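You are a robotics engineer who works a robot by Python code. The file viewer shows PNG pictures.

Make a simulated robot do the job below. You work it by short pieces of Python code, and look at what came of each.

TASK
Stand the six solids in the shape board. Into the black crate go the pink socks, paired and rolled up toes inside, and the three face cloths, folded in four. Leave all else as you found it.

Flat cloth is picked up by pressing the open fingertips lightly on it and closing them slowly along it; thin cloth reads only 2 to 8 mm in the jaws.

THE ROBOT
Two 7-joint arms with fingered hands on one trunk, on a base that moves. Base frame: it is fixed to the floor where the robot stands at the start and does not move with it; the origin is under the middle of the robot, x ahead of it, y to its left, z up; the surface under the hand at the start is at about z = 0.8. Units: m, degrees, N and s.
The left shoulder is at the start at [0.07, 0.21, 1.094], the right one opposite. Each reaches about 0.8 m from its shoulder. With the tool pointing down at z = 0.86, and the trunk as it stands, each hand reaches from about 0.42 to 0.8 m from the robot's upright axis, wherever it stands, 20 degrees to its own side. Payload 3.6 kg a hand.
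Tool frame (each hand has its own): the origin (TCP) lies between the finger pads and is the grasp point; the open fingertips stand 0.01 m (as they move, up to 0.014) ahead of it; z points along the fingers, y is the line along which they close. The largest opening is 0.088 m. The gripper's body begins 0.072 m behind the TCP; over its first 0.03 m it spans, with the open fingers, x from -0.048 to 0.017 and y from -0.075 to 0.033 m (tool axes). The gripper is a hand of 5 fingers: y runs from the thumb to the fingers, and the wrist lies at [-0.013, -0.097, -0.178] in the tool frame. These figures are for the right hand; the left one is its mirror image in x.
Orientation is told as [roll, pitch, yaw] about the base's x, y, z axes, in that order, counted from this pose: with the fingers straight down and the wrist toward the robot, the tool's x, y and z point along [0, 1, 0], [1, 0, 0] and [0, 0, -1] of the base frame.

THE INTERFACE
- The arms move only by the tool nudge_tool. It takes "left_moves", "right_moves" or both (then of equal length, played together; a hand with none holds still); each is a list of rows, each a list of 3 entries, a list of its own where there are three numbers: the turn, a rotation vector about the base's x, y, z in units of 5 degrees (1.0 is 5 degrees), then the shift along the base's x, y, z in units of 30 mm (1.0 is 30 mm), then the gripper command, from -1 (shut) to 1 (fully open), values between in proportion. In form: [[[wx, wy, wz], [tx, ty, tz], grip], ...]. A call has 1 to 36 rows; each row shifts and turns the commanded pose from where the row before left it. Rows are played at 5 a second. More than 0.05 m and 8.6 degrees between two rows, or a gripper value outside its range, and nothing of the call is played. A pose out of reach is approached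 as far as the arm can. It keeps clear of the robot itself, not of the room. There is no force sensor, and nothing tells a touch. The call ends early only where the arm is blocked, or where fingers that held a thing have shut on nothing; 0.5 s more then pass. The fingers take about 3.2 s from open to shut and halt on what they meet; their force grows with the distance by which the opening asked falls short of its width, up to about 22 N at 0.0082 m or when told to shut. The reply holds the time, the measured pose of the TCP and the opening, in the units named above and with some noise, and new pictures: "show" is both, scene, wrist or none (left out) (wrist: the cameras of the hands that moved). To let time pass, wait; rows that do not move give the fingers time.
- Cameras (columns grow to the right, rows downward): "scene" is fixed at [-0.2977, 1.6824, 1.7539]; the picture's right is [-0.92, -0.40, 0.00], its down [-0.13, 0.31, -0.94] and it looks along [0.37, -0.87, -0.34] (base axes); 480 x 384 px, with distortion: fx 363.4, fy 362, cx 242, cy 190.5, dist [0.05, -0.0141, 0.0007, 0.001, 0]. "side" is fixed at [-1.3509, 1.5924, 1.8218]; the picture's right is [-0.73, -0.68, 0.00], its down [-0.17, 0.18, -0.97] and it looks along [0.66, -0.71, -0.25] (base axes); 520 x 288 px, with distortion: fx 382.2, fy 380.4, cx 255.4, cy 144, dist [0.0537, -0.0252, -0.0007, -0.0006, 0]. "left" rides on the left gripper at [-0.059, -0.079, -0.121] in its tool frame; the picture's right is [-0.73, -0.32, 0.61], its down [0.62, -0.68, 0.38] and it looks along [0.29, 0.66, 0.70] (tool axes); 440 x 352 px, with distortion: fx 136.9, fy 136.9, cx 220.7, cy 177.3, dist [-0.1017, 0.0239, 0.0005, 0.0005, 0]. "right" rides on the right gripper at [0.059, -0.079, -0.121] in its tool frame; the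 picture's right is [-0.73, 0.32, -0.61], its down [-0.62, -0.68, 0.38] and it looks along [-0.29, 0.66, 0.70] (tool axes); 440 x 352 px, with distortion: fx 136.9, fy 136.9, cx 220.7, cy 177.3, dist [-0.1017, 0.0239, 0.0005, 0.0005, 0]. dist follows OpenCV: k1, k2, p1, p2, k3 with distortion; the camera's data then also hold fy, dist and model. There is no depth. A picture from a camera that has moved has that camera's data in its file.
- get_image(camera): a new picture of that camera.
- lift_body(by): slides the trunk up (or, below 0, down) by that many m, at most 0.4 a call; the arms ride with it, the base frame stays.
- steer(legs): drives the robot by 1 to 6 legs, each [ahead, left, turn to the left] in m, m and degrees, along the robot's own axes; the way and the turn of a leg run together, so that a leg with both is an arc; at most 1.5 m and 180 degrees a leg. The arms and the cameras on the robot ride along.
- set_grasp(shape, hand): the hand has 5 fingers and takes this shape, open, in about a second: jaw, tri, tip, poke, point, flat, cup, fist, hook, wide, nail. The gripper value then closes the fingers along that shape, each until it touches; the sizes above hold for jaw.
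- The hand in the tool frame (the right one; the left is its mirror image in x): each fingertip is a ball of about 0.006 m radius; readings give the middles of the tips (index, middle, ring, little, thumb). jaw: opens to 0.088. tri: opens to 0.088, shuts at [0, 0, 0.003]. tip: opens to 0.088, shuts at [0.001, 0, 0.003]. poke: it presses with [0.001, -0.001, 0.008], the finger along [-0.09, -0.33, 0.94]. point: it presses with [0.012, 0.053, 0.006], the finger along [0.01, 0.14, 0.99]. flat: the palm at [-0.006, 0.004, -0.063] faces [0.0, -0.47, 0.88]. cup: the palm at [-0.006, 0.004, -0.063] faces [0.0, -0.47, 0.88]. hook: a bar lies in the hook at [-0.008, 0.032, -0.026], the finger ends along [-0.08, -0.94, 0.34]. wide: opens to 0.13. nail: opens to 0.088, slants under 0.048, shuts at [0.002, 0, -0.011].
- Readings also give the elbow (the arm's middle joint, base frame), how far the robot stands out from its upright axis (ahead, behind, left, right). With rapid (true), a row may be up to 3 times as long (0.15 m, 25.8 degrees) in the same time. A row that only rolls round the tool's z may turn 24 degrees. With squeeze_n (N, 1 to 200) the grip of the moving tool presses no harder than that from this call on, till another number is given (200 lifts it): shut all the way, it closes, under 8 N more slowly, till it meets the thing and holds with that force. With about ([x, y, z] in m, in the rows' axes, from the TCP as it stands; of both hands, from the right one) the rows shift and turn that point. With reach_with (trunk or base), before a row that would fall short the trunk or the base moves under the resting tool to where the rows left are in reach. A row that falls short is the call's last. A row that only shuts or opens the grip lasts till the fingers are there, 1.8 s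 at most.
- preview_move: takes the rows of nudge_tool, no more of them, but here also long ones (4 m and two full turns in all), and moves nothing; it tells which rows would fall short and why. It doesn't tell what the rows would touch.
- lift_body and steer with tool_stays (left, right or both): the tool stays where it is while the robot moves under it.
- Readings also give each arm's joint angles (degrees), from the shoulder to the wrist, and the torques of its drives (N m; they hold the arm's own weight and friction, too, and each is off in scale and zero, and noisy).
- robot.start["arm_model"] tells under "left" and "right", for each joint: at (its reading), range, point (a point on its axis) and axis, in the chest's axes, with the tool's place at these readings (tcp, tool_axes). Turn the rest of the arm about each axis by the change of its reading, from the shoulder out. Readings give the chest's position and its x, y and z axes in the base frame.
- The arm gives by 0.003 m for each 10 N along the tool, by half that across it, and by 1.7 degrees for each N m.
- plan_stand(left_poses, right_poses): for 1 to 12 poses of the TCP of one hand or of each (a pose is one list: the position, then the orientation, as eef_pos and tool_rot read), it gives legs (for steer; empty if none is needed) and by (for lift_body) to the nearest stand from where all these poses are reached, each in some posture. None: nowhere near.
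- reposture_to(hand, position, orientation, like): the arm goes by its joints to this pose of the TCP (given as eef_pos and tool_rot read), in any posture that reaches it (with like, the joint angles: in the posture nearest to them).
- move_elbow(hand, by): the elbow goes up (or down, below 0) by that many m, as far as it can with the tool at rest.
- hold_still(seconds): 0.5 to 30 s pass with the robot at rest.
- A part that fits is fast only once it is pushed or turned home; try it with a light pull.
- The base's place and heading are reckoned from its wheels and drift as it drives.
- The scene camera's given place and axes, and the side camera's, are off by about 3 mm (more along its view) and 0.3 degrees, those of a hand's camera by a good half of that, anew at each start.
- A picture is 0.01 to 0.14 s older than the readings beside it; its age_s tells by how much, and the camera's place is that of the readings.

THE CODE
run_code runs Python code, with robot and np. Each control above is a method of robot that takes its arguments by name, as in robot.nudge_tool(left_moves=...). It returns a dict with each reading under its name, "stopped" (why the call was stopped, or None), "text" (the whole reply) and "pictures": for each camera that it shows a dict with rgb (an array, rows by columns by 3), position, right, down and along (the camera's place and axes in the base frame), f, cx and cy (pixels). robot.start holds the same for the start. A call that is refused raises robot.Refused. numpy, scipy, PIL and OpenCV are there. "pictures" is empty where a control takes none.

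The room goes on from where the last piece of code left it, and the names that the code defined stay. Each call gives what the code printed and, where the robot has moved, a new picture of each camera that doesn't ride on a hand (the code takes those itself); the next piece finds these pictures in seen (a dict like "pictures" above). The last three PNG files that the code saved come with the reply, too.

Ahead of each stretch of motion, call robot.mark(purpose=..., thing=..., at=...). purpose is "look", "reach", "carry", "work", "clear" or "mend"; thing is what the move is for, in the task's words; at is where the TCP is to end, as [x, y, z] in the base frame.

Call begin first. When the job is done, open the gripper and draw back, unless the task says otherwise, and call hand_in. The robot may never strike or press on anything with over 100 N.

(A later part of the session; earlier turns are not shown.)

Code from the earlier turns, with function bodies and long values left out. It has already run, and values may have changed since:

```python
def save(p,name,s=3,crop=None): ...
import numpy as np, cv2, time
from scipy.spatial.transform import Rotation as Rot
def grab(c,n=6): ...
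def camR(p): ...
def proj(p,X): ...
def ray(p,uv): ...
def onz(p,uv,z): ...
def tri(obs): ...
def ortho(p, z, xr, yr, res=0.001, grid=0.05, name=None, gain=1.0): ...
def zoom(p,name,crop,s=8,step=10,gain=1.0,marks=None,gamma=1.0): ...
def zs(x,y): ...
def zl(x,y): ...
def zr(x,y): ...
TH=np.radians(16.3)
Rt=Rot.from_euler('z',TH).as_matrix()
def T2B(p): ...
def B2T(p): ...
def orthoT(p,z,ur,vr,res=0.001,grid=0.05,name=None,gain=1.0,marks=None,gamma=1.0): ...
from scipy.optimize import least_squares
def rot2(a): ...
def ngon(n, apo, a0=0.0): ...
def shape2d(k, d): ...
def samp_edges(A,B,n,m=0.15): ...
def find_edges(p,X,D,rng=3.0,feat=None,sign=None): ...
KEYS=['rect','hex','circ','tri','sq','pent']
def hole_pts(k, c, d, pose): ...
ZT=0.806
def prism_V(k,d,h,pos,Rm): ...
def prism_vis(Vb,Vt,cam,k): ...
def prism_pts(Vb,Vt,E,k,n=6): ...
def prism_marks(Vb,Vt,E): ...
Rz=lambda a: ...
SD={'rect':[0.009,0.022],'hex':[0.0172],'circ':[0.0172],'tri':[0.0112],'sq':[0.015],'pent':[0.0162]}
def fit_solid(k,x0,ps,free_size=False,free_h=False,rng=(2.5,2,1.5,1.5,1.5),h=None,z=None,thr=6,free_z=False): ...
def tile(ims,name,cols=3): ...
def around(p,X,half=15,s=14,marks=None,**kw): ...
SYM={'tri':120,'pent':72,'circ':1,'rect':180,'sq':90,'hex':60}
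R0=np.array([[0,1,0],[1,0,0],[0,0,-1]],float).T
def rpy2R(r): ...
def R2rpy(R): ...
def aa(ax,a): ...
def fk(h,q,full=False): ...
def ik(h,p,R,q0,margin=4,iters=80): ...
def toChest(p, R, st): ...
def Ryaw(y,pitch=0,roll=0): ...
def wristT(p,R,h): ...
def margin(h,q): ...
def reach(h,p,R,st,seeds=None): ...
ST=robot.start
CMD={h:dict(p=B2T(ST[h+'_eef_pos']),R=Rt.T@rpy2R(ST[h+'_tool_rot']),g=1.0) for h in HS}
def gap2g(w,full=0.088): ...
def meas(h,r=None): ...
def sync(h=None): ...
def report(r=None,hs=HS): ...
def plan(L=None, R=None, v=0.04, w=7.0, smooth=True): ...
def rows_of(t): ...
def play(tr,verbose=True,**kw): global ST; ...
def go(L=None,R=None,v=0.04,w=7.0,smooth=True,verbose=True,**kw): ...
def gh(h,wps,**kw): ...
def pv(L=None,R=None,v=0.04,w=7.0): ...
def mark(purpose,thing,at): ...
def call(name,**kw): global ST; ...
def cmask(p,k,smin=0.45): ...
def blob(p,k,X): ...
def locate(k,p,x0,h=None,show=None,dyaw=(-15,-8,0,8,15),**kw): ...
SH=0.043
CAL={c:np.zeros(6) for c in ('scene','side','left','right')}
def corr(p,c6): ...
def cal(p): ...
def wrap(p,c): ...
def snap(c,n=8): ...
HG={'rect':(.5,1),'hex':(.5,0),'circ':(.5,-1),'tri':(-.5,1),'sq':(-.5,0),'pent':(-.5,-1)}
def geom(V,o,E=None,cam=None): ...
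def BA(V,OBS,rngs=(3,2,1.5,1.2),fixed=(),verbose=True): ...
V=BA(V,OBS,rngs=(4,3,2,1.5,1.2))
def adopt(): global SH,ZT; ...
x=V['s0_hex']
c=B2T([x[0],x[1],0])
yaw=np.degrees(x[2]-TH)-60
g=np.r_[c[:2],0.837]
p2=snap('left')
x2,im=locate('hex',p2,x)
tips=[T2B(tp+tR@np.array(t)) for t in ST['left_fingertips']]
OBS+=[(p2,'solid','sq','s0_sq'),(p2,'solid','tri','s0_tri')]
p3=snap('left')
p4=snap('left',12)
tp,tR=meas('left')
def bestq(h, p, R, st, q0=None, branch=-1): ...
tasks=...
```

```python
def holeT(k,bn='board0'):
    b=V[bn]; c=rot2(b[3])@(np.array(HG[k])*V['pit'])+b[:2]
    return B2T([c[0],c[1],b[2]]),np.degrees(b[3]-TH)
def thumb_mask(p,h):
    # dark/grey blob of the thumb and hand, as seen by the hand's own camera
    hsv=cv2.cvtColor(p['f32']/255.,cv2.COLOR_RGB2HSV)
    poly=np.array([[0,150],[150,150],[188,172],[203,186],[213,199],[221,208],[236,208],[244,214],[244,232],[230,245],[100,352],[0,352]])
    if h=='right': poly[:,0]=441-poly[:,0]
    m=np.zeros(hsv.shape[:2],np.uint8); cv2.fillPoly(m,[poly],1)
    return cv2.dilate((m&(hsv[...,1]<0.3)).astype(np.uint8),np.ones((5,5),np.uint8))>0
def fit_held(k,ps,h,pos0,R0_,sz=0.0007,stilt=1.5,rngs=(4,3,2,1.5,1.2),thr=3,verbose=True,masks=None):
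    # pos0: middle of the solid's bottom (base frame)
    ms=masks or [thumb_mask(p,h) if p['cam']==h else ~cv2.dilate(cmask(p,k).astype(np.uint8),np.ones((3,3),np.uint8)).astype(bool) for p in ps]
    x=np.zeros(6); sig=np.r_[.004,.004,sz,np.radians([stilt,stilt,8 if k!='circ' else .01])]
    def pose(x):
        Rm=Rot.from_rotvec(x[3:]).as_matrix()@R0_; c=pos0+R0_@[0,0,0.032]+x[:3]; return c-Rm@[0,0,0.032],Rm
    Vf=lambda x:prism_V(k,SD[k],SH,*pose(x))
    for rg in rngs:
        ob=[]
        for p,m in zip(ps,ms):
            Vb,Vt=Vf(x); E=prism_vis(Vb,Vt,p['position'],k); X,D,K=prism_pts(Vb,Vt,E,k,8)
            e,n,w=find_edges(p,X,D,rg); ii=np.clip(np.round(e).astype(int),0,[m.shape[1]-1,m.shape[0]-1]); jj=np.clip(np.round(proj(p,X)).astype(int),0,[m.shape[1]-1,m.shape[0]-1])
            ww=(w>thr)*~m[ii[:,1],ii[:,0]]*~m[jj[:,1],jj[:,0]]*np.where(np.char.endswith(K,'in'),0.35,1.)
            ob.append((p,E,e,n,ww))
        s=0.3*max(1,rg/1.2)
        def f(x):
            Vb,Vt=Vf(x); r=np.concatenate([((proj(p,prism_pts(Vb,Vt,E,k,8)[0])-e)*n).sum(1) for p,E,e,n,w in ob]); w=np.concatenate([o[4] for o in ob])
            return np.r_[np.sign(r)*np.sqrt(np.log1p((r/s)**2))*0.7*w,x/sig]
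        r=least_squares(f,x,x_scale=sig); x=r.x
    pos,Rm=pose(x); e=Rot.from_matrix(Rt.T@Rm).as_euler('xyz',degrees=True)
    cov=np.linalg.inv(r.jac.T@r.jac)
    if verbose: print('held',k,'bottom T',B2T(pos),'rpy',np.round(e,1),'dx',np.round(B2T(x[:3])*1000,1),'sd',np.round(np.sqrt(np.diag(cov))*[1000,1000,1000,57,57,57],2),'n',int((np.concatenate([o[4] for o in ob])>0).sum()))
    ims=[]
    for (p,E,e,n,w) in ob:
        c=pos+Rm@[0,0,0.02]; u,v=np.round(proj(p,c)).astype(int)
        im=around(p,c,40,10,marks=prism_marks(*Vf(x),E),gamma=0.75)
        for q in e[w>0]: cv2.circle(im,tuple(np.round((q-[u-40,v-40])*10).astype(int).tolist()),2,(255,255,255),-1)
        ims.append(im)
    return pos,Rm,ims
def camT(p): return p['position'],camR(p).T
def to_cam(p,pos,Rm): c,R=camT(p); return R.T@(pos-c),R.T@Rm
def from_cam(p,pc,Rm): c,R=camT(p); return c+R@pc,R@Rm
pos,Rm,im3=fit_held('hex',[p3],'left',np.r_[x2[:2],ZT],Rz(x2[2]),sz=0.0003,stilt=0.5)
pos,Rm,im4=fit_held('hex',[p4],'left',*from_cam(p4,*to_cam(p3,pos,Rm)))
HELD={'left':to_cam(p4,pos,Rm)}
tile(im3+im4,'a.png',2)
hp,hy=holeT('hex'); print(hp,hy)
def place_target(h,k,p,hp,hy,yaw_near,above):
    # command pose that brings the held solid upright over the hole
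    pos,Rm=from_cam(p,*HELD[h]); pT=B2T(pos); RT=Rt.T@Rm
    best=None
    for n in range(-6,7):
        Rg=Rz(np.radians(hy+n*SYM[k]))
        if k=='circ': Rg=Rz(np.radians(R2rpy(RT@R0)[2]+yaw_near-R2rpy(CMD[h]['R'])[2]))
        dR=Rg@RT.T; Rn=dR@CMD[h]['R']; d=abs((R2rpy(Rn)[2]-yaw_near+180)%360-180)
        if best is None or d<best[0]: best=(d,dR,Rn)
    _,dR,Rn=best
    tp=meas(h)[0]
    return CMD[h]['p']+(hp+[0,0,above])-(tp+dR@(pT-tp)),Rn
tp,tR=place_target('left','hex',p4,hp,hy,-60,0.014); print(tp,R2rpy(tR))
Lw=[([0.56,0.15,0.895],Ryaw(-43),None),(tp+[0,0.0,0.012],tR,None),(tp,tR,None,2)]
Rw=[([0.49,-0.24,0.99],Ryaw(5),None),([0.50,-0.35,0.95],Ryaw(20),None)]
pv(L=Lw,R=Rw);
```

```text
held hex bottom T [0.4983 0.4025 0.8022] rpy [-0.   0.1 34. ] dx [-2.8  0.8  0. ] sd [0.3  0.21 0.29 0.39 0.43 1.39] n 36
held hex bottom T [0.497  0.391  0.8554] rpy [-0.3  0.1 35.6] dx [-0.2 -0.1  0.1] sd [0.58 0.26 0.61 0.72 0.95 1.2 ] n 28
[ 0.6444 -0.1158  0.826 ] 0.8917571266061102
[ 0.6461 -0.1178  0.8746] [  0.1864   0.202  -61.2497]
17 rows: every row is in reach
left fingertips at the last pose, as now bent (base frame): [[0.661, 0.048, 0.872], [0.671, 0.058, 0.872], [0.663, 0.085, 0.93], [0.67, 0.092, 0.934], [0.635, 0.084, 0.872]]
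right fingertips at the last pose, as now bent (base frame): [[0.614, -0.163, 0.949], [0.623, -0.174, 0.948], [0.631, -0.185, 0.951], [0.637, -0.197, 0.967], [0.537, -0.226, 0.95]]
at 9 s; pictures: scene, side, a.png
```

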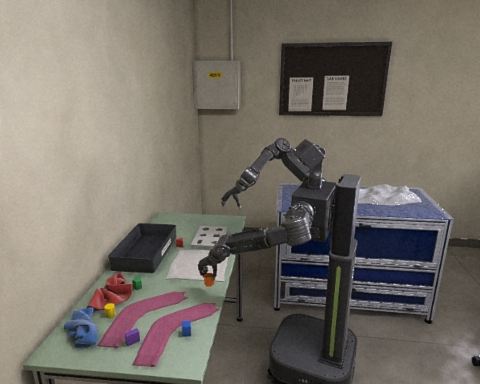

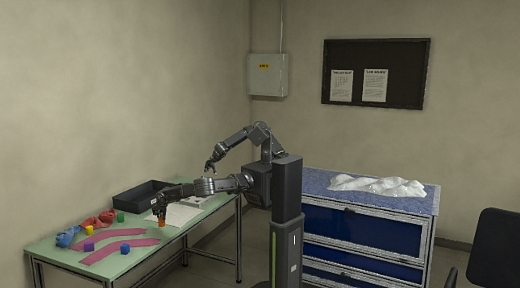

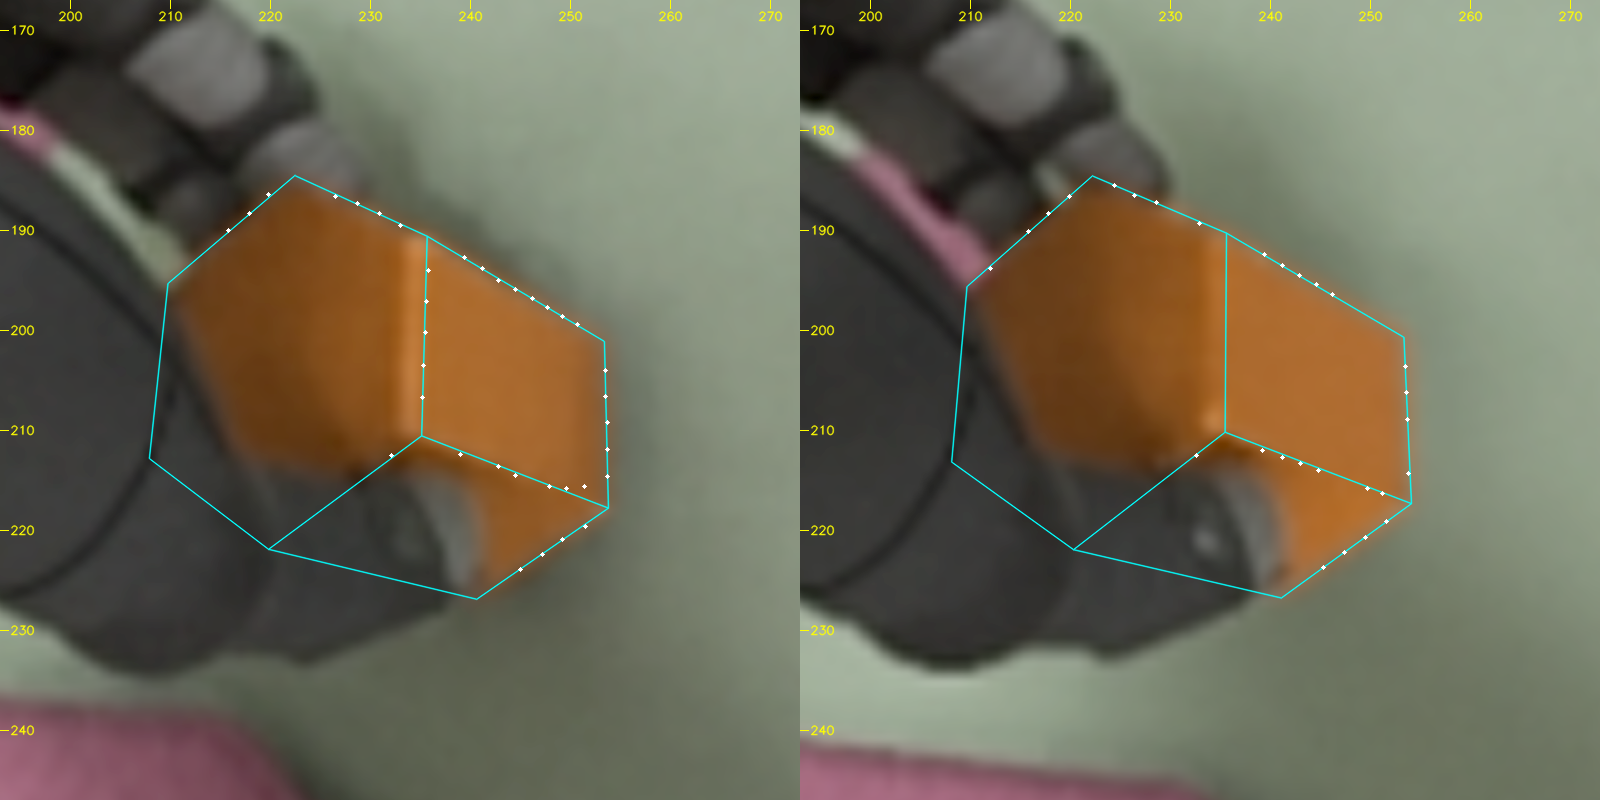

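```python
go(L=Lw,R=Rw)
p5=snap('left',12); q5=snap('right',12)
def board_marks(bn='board0'):
    out=[]
    for k in KEYS:
        b=V[bn]; P2=(shape2d(k,V['hd_'+k])+np.array(HG[k])*V['pit'])@rot2(b[3]).T+b[:2]
        P3=np.c_[P2,np.full(len(P2),b[2])]; out.append(np.vstack([P3,P3[:1]]))
    return out
zoom(p5,'a.png',(140,80,400,340),5,20,marks=board_marks(),gamma=0.8)
zoom(q5,'b.png',(0,0,300,280),4,20,marks=board_marks(),gamma=0.8);
```

```text
t 13.8 stopped: None chest [ 0.004 -0.002  1.093]
  left T [ 0.6451 -0.1184  0.8745] rpy [  0.4   0.  -61.1] err mm [-1.  -0.6 -0.1] gap 0.0292 q [68.7, 22.3, -58.5, 69.9, 66.5, -66.3, -6.5]
  right T [ 0.4994 -0.3506  0.9508] rpy [-0.1  0.1 19.8] err mm [-0.6 -0.6  0.8] gap 0.0876 q [110.1, 52.5, -110.7, 97.6, -83.9, 47.3, -171.5]
at 14 s; pictures: scene, side, a.png, b.png
```

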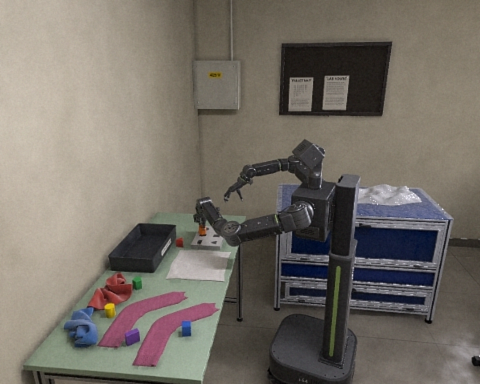

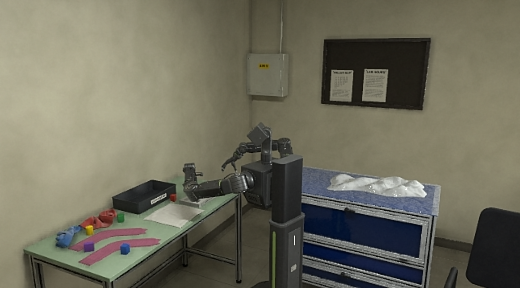

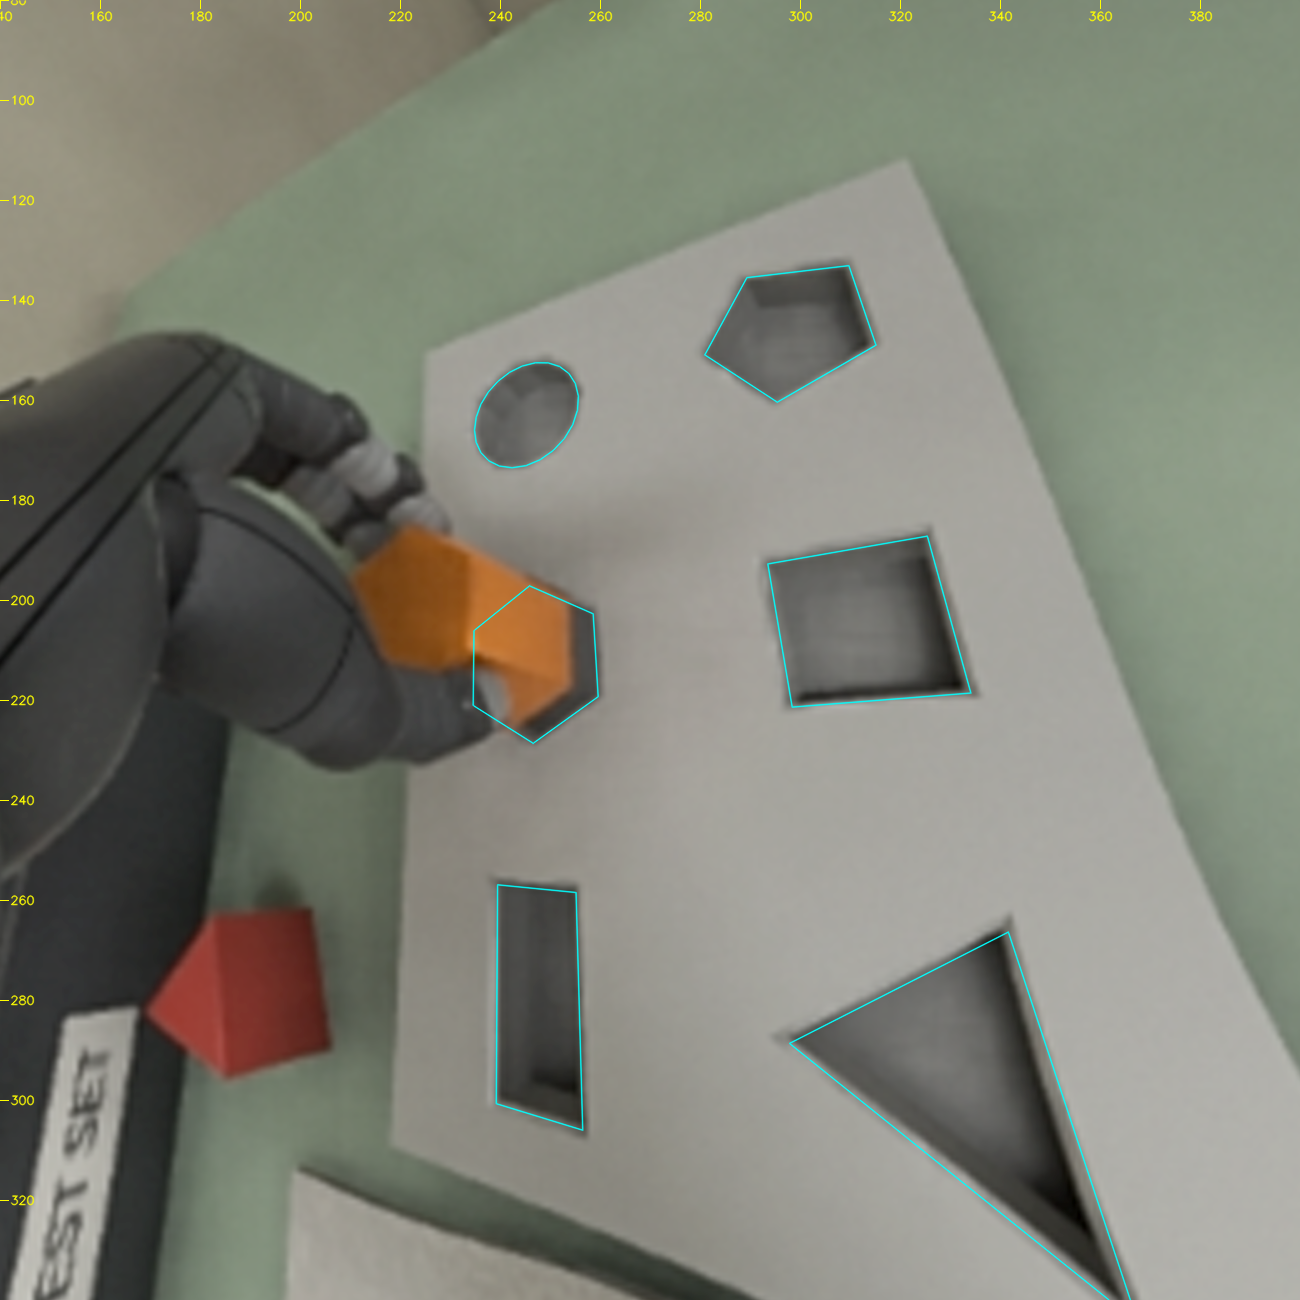

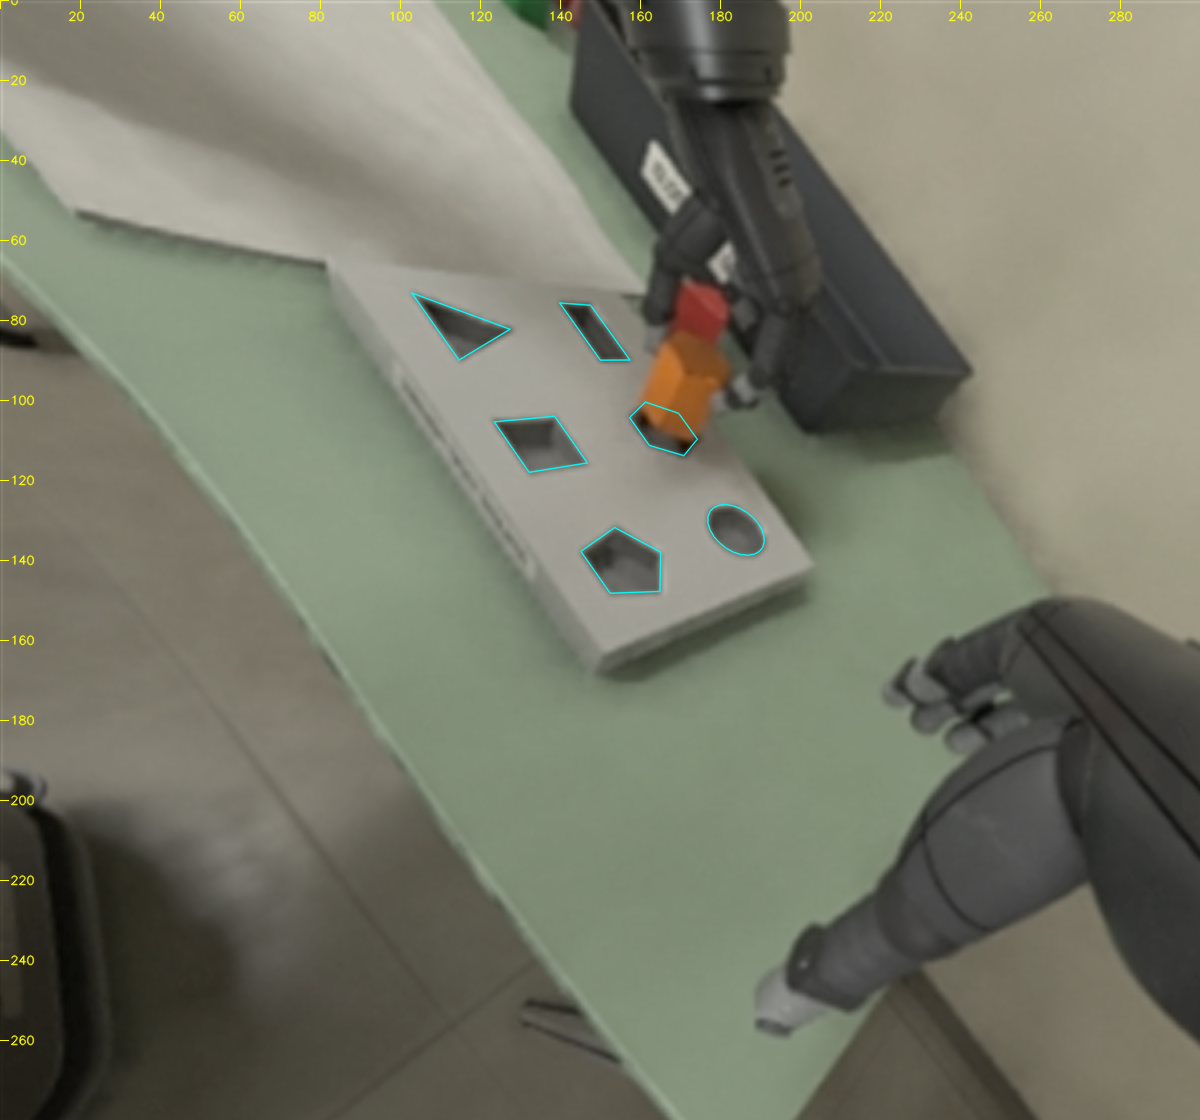

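```python
print(B2T(ST['left_elbow']),B2T(ST['right_elbow']))
OBS+=[(p5,'hole',k,'board0') for k in KEYS if k!='hex']+[(q5,'hole',k,'board0') for k in KEYS if k!='hex']+[(p5,'solid','tri','s0_tri')]
V=BA(V,OBS,rngs=(2,1.5,1.2)); adopt()
def refit_board(p,ks,bn='board0',rngs=(2,1.5,1.2),sz=0.0005,verbose=True,ps=None):
    b=V[bn].copy(); b0=b.copy(); ps=ps or [(p,ks)]
    def pts(b,ks):
        o=[hole_pts(k,np.array(HG[k])*V['pit'],V['hd_'+k],b) for k in ks]; return np.vstack([a[0] for a in o]),np.vstack([a[1] for a in o])
    for rg in rngs:
        ob=[(p,ks)+find_edges(p,*pts(b,ks),rg) for p,ks in ps]; s=0.3*max(1,rg/1.2)
        def f(b):
            r=np.concatenate([((proj(p,pts(b,ks)[0])-e)*n).sum(1)*(w>3) for p,ks,e,n,w in ob]); return np.r_[np.sign(r)*np.sqrt(np.log1p((r/s)**2))*0.7,(b[2]-b0[2])/sz]
        r=least_squares(f,b,x_scale=[.001,.001,.001,.01]); b=r.x
    if verbose: print('board',B2T(b[:3]),np.degrees(b[3]-TH),'moved mm',B2T(b[:3]-b0[:3])*1000,'rms',np.std(r.fun))
    return b
p3,p4,p5,q5=[cal(p) for p in (p3,p4,p5,q5)]
pos,Rm,im3=fit_held('hex',[p3],'left',np.r_[x2[:2],ZT],Rz(x2[2]),sz=0.0003,stilt=0.5)
pos,Rm,im5=fit_held('hex',[p5],'left',*from_cam(p5,*to_cam(p3,pos,Rm)))
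HELD['left']=to_cam(p5,pos,Rm)
pos2,Rm2,im6=fit_held('hex',[p5,q5],'left',pos,Rm,sz=0.002,rngs=(2,1.5,1.2))
V['boardL']=refit_board(p5,[k for k in KEYS if k!='hex'])
refit_board(q5,[k for k in KEYS if k!='hex'])
print(holeT('hex','boardL'))
tile(im5+im6,'a.png',3)
```

```text
[0.4203 0.1938 1.001 ] [ 0.1355 -0.4949  1.155 ]
ZT [801.5074] sd [1.478]
SH [42.8617] sd [0.2247]
pit [79.9801 80.0517] sd [0.2299 0.1753]
board0 [ 0.6047 -0.1174  0.8249] 0.8838240160177782 sd [0.8344 0.7876 1.4523 1.5646]
hd_rect [10.7396 23.9555] sd [0.1916 0.2054]
sd_rect [10.4305 22.6313] sd [0.6506 0.3313]
s0_rect [0.7108 0.6976] 133.34832177438133
hd_hex [18.8055] sd [0.2533]
sd_hex [18.1011] sd [0.14]
s0_hex [0.5015 0.4014] 33.57093887809385
hd_circ [19.2452] sd [0.1651]
sd_circ [18.2532] sd [0.8189]
s0_circ [0.8578 0.5686] -15.968094727049305
hd_tri [12.867] sd [0.0802]
sd_tri [12.0748] sd [0.0852]
s0_tri [ 0.7458 -0.0179] 20.477405033641766
hd_sq [16.7943] sd [0.1135]
sd_sq [15.9258] sd [0.1027]
s0_sq [0.531  0.6333] 15.529298059501373
hd_pent [18.3728] sd [0.1693]
sd_pent [17.0055] sd [0.377]
s0_pent [0.8246 0.3773] -47.9710220917231
cal_scene [ 0.0149 -1.8119  0.8725] [-0.0428 -0.2616  0.0297] sd [2.4342 2.3982 3.0559]
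cal_side [-0.7692 -0.1223 -0.0107] [-0.0275  0.0543 -0.2608] sd [2.7343 2.7593 4.5616]
cal_left [ 0.1303  1.8166 -0.7394] [-0.2996  0.2636  0.0821] sd [1.1656 0.9307 1.1357]
cal_right [ 0.8946 -0.6899  1.8539] [-0.0226  0.1005 -0.0996] sd [1.2277 1.1341 1.2758]
held hex bottom T [0.4986 0.4024 0.8016] rpy [ 0.   0.1 34.3] dx [-2.5  0.7  0. ] sd [0.3  0.2  0.29 0.39 0.44 1.34] n 37
held hex bottom T [ 0.645  -0.1163  0.8384] rpy [ 0.4  0.2 -0.5] dx [-0.2 -0.3  0.2] sd [0.58 0.28 0.61 0.72 0.95 1.2 ] n 29
held hex bottom T [ 0.645  -0.1161  0.8382] rpy [0.9 0.8 0.3] dx [ 0.4 -0.1 -0.2] sd [0.27 0.2  0.29 0.63 0.74 1.07] n 80
board [ 0.6047 -0.1174  0.8248] 0.8601222757314607 moved mm [-0.0029 -0.0012 -0.092 ] rms 0.29804661635013924
board [ 0.6046 -0.1174  0.8248] 0.7638354377378921 moved mm [-0.0561 -0.0416 -0.0648] rms 0.2712441696698774
(array([ 0.6446, -0.1168,  0.8248]), np.float64(0.8601222757314607))
at 14 s; pictures: none, as the robot has not moved
```

```python
bm=board_marks('boardL')
ims=[]
for d in (0.016,0.020):
    for i in (0,5):
        ims.append(around(p5,bm[i].mean(0),35,10,marks=[bm[i]-[0,0,d]],gamma=0.6))
tile(im5+im6+ims,'d.png',4)
```

```text
at 14 s; pictures: none, as the robot has not moved
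```

View /workdir/runs/start0/d.png

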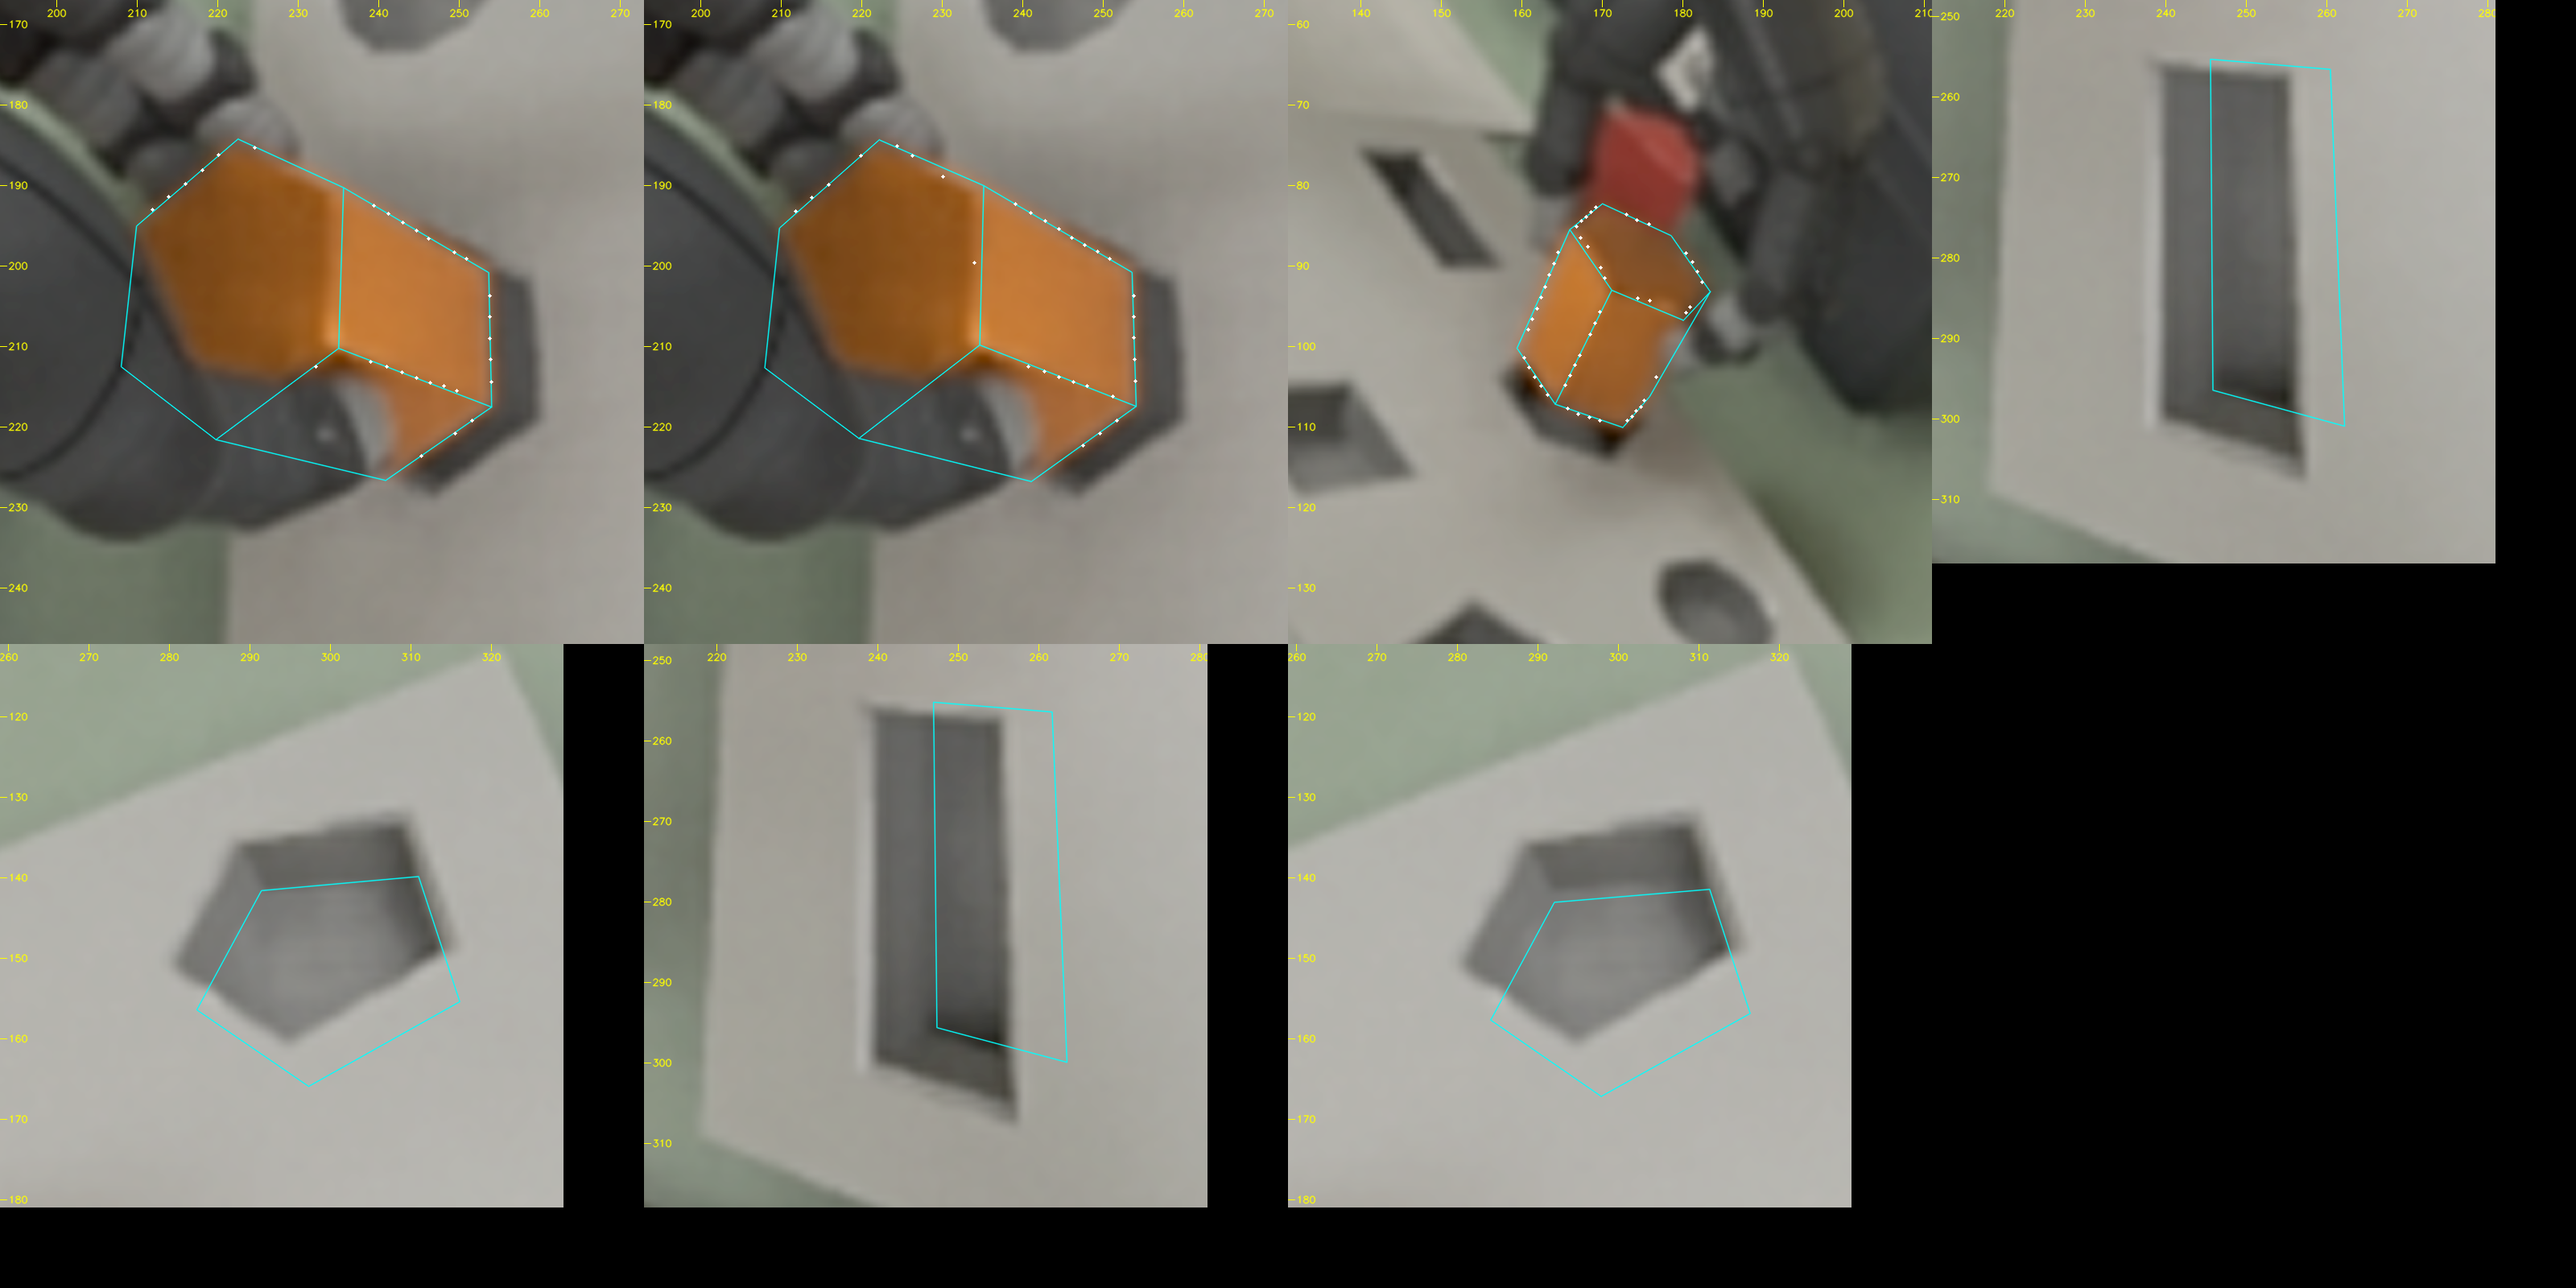

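```python
HELD['left']=to_cam(p5,(pos+pos2)/2,Rot.from_matrix([Rm,Rm2]).mean().as_matrix())
hp,hy=holeT('hex','boardL')
tp,tR=place_target('left','hex',p5,hp,hy,-60,0.004); print(tp-CMD['left']['p'],R2rpy(tR))
mark('carry','orange hexagon solid',tp-[0,0,0.019])
go(L=[(tp,tR,None,2),(tp-[0,0,0.019],None,None,4)])
p6=snap('left',8)
pos,Rm,im=fit_held('hex',[p6],'left',*from_cam(p6,*HELD['left']),sz=0.002)
refit_board(p6,[k for k in KEYS if k!='hex'],'boardL')
q6=snap('right',6)
tile(im+[around(q6,pos,40,10,gamma=0.8)],'a.png',2)
```

```text
[-0.0006 -0.0001 -0.0095] [  0.302   -0.6329 -60.3241]
t 15.8 stopped: None chest [ 0.003 -0.002  1.093]
  left T [ 0.6437 -0.1184  0.8465] rpy [  0.2  -0.4 -60.6] err mm [-1.7 -0.5  0.4] gap 0.0292 q [65.7, 22.3, -58.9, 69.6, 65.0, -63.2, -6.7]
held hex bottom T [ 0.6439 -0.1164  0.81  ] rpy [ 0.2  0.3 -0.2] dx [ 0.3 -0.  -0.3] sd [0.99 0.38 1.14 0.96 1.24 1.57] n 20
board [ 0.6045 -0.1172  0.8247] 0.9158423630079519 moved mm [-0.1313  0.1576 -0.0544] rms 0.3743020760325835
at 16 s; pictures: scene, side, a.png
```

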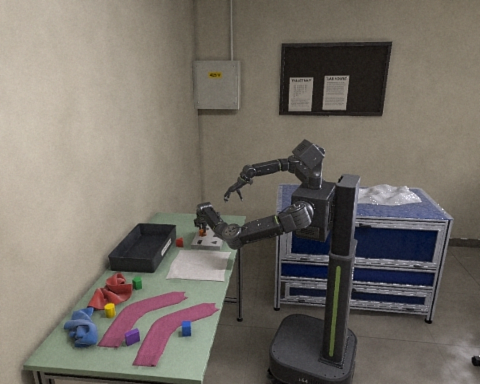

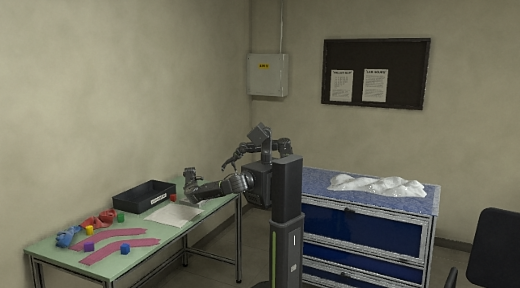

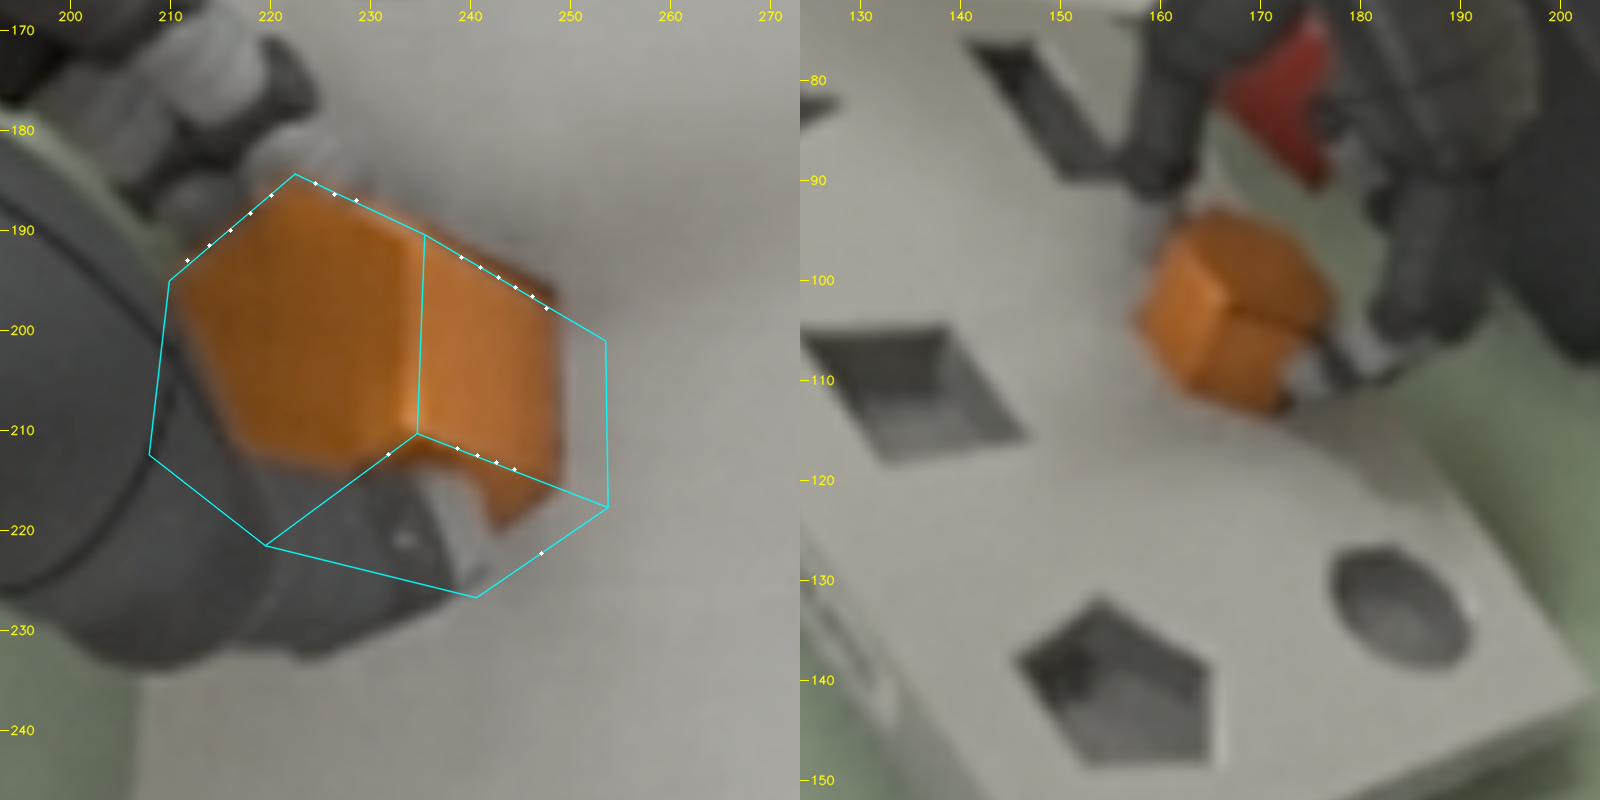

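```python
def solidT(k): x=V['s0_'+k]; return B2T([x[0],x[1],0])[:2],np.degrees(x[2]-TH)
GZ=0.8365
c,y=solidT('sq')
p0=CMD['left']['p'].copy()
Lw=[(p0+[0,0,0.045],None,None,0.02),([0.57,0.25,0.91],Ryaw(-25),None),([c[0],c[1]-0.02,0.895],Ryaw(y),0.25),([c[0],c[1],0.872],Ryaw(y),0.25,2)]
r=pv(L=Lw+[([c[0],c[1],GZ],None,None),([c[0],c[1],0.89],None,None),([0.565,-0.118,0.885],Ryaw(1),None),([0.565,-0.118,0.845],None,None)])
```

```text
48 rows: every row is in reach
left fingertips at the last pose, as now bent (base frame): [[0.595, 0.044, 0.842], [0.591, 0.057, 0.842], [0.563, 0.063, 0.9], [0.56, 0.073, 0.904], [0.551, 0.038, 0.842]]
at 16 s; pictures: scene, side
```

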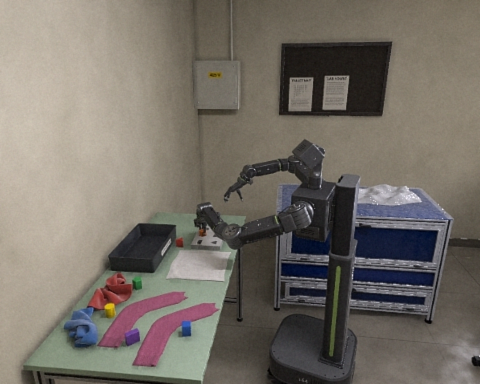

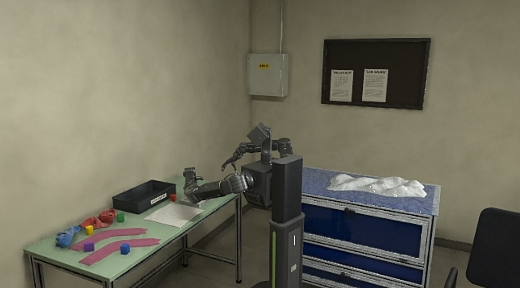

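```python
mark('clear','orange hexagon solid',p0+[0,0,0.045])
go(L=[(None,None,0.15)],verbose=False)
mark('reach','blue square solid',[c[0],c[1],GZ])
go(L=Lw)
p7=snap('left',10); q7=snap('right',6)
x,im=locate('sq',p7,V['s0_sq'],dyaw=(0,))
hpB=T2B(holeT('hex')[0])
Vb,Vt=prism_V('hex',SD['hex'],SH,hpB-[0,0,0.016],Rz(V['board0'][3]))
tile([im,around(q7,hpB,35,12,marks=prism_marks(Vb,Vt,prism_vis(Vb,Vt,q7['position'],'hex')))],'a.png',2)
```

```text
t 24.1 stopped: None chest [0.002 0.001 1.093]
  left T [0.5296 0.6327 0.8717] rpy [ 0.   0.2 15.3] err mm [-1.4 -0.6 -0.3] gap 0.0568 q [50.3, 103.5, -74.3, 65.6, 116.0, -36.6, -12.6]
sq T [0.5309 0.6326] yaw 15.8 [0.0429 0.8015 0.0159] score 0.61
at 24 s; pictures: scene, side, a.png
```

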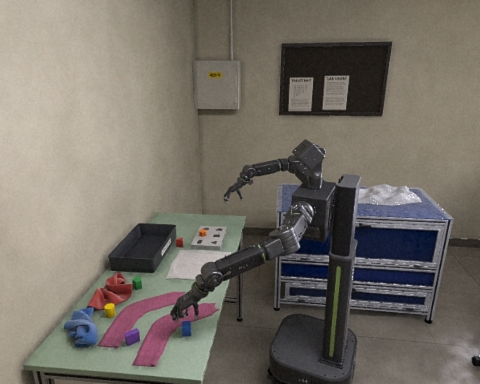

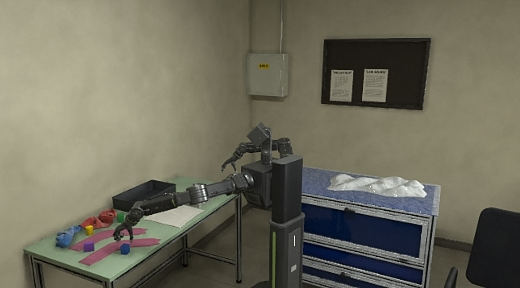

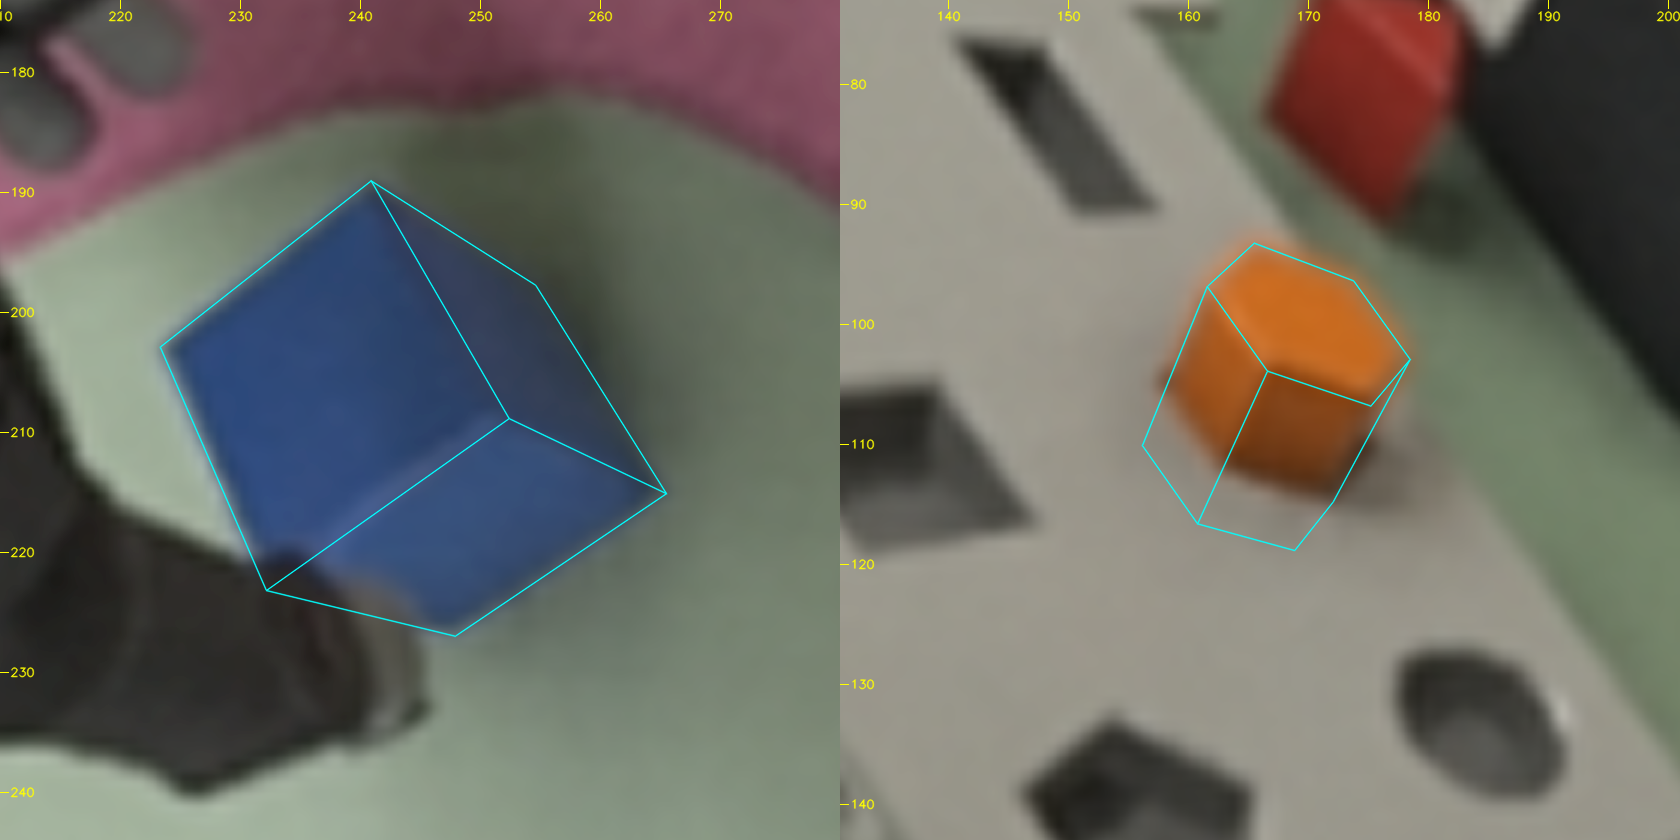

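```python
CMD['left']['p']+=np.array([-0.0012,-0.00065,0.0003])
CMD['right']['p']+=np.array([-0.0004,-0.0004,0.0006])
NAMES={'hex':'orange hexagon solid','sq':'blue square solid','rect':'purple rectangle solid','pent':'green pentagon solid','circ':'yellow cylinder solid','tri':'red triangle solid'}
def take(h,k,x,yaw,off=0.0022,g=0.12,Rg=None,gz=None):
    c=B2T([x[0],x[1],0]); Rg=Ryaw(yaw) if Rg is None else Rg
    gp=np.r_[c[:2],GZ if gz is None else gz]+off*Ryaw(yaw)[:,1]
    mark('reach',NAMES[k],gp)
    gh(h,[(gp+[0,0,0.02],Rg,None,0.015),(gp,None,g,0.012)],verbose=False)
    gh(h,[(None,None,-1.0)],squeeze_n=10)
    p=snap(h,10)
    pos,Rm,im=fit_held(k,[p],h,np.r_[x[:2],ZT],Rz(x[2]),sz=0.0003,stilt=0.7)
    HELD[h]=to_cam(p,pos,Rm)
    return p,im
def hover_check(h,k,ks,bn='boardL',other=None,sz=0.0005):
    p=snap(h,12)
    pos,Rm,im=fit_held(k,[p],h,*from_cam(p,*HELD[h]))
    if other:
        q=snap(other,10); pos,Rm,im=fit_held(k,[p,q],h,pos,Rm,sz=0.001,rngs=(2,1.5,1.2))
    HELD[h]=to_cam(p,pos,Rm)
    V[bn]=refit_board(p,ks,bn,sz=sz)
    hp,hy=holeT(k,bn); print('hole',hp,hy,'off mm',(hp-B2T(pos))*1000)
    im.append(zoom(p,None,(120,90,400,340) if h=='left' else (40,90,320,340),3,20,marks=board_marks(bn),gamma=0.8))
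    return p,im
def insert(h,k,p,bn='boardL',depth=0.0148):
    hp,hy=holeT(k,bn)
    tp,tR=place_target(h,k,p,hp,hy,R2rpy(CMD[h]['R'])[2],0.004); print('corr',(tp-CMD[h]['p'])*1000,R2rpy(tR))
    mark('carry',NAMES[k],tp-[0,0,0.004+depth])
    gh(h,[(tp,tR,None,2),(tp-[0,0,0.004+depth],None,None,4)])
    p=snap(h,8); pos,Rm=from_cam(p,*HELD[h])
    Vb,Vt=prism_V(k,SD[k],SH,pos,Rm)
    print('bottom by hand',B2T(pos),'hole',hp)
    return p,[around(p,pos+[0,0,0.02],40,10,marks=prism_marks(Vb,Vt,prism_vis(Vb,Vt,p['position'],k)),gamma=0.8)]
p8,im8=take('left','sq',x,np.degrees(x[2]-TH))
hp,hy=holeT('sq','boardL')
tp,tR=place_target('left','sq',p8,hp,hy,0,0.012); print(tp,R2rpy(tR))
mark('carry',NAMES['sq'],tp-[0,0,0.027])
p0=CMD['left']['p']
go(L=[(p0+[0,-0.005,0.045],None,None,0.02),([0.55,0.3,0.90],Ryaw(8),None),(tp+[-0.003,0.02,0.015],tR,None),(tp,tR,None,2)])
p9,im9=hover_check('left','sq',['pent','tri'],other='right')
tile(im8+im9,'a.png',2); print(B2T(ST['left_elbow']))
```

```text
t 27.7 stopped: None chest [0.002 0.001 1.093]
  left T [0.5327 0.633  0.8364] rpy [-0.1  0.3 15.8] err mm [-0.4 -0.1 -0.1] gap 0.0248 q [50.0, 100.4, -79.0, 63.2, 119.6, -32.0, -14.7]
held sq bottom T [0.53   0.6323 0.8015] rpy [-0.2 -0.  16.1] dx [-1.  -0.2  0. ] sd [0.25 0.37 0.29 0.58 0.55 1.07] n 32
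[ 0.5679 -0.1179  0.8718] [0.177  0.0129 0.5034]
t 34.1 stopped: None chest [ 0.003 -0.002  1.093]
  left T [ 0.5673 -0.1187  0.8721] rpy [0.4 0.2 0.6] err mm [-0.6 -0.8  0.3] gap 0.0252 q [105.9, 16.8, -118.2, 94.4, 65.0, -70.0, 102.9]
held sq bottom T [ 0.5644 -0.1188  0.8375] rpy [-0.9  0.5 -0.6] dx [-0.1  0.4  0.2] sd [0.48 0.44 0.64 0.67 0.89 1.2 ] n 32
held sq bottom T [ 0.5641 -0.1189  0.8378] rpy [-0.9  0.5 -0.3] dx [-0.3 -0.1  0.3] sd [0.35 0.39 0.44 0.62 0.75 0.99] n 77
board [ 0.6047 -0.1179  0.8248] 0.8303976582661119 moved mm [ 0.0656 -0.5601 -0.0048] rms 0.24603683967537468
hole [ 0.5647 -0.1185  0.8248] 0.8303976582661119 off mm [  0.6371   0.421  -13.0173]
[0.4253 0.1611 1.163 ]
at 34 s; pictures: scene, side, a.png
```

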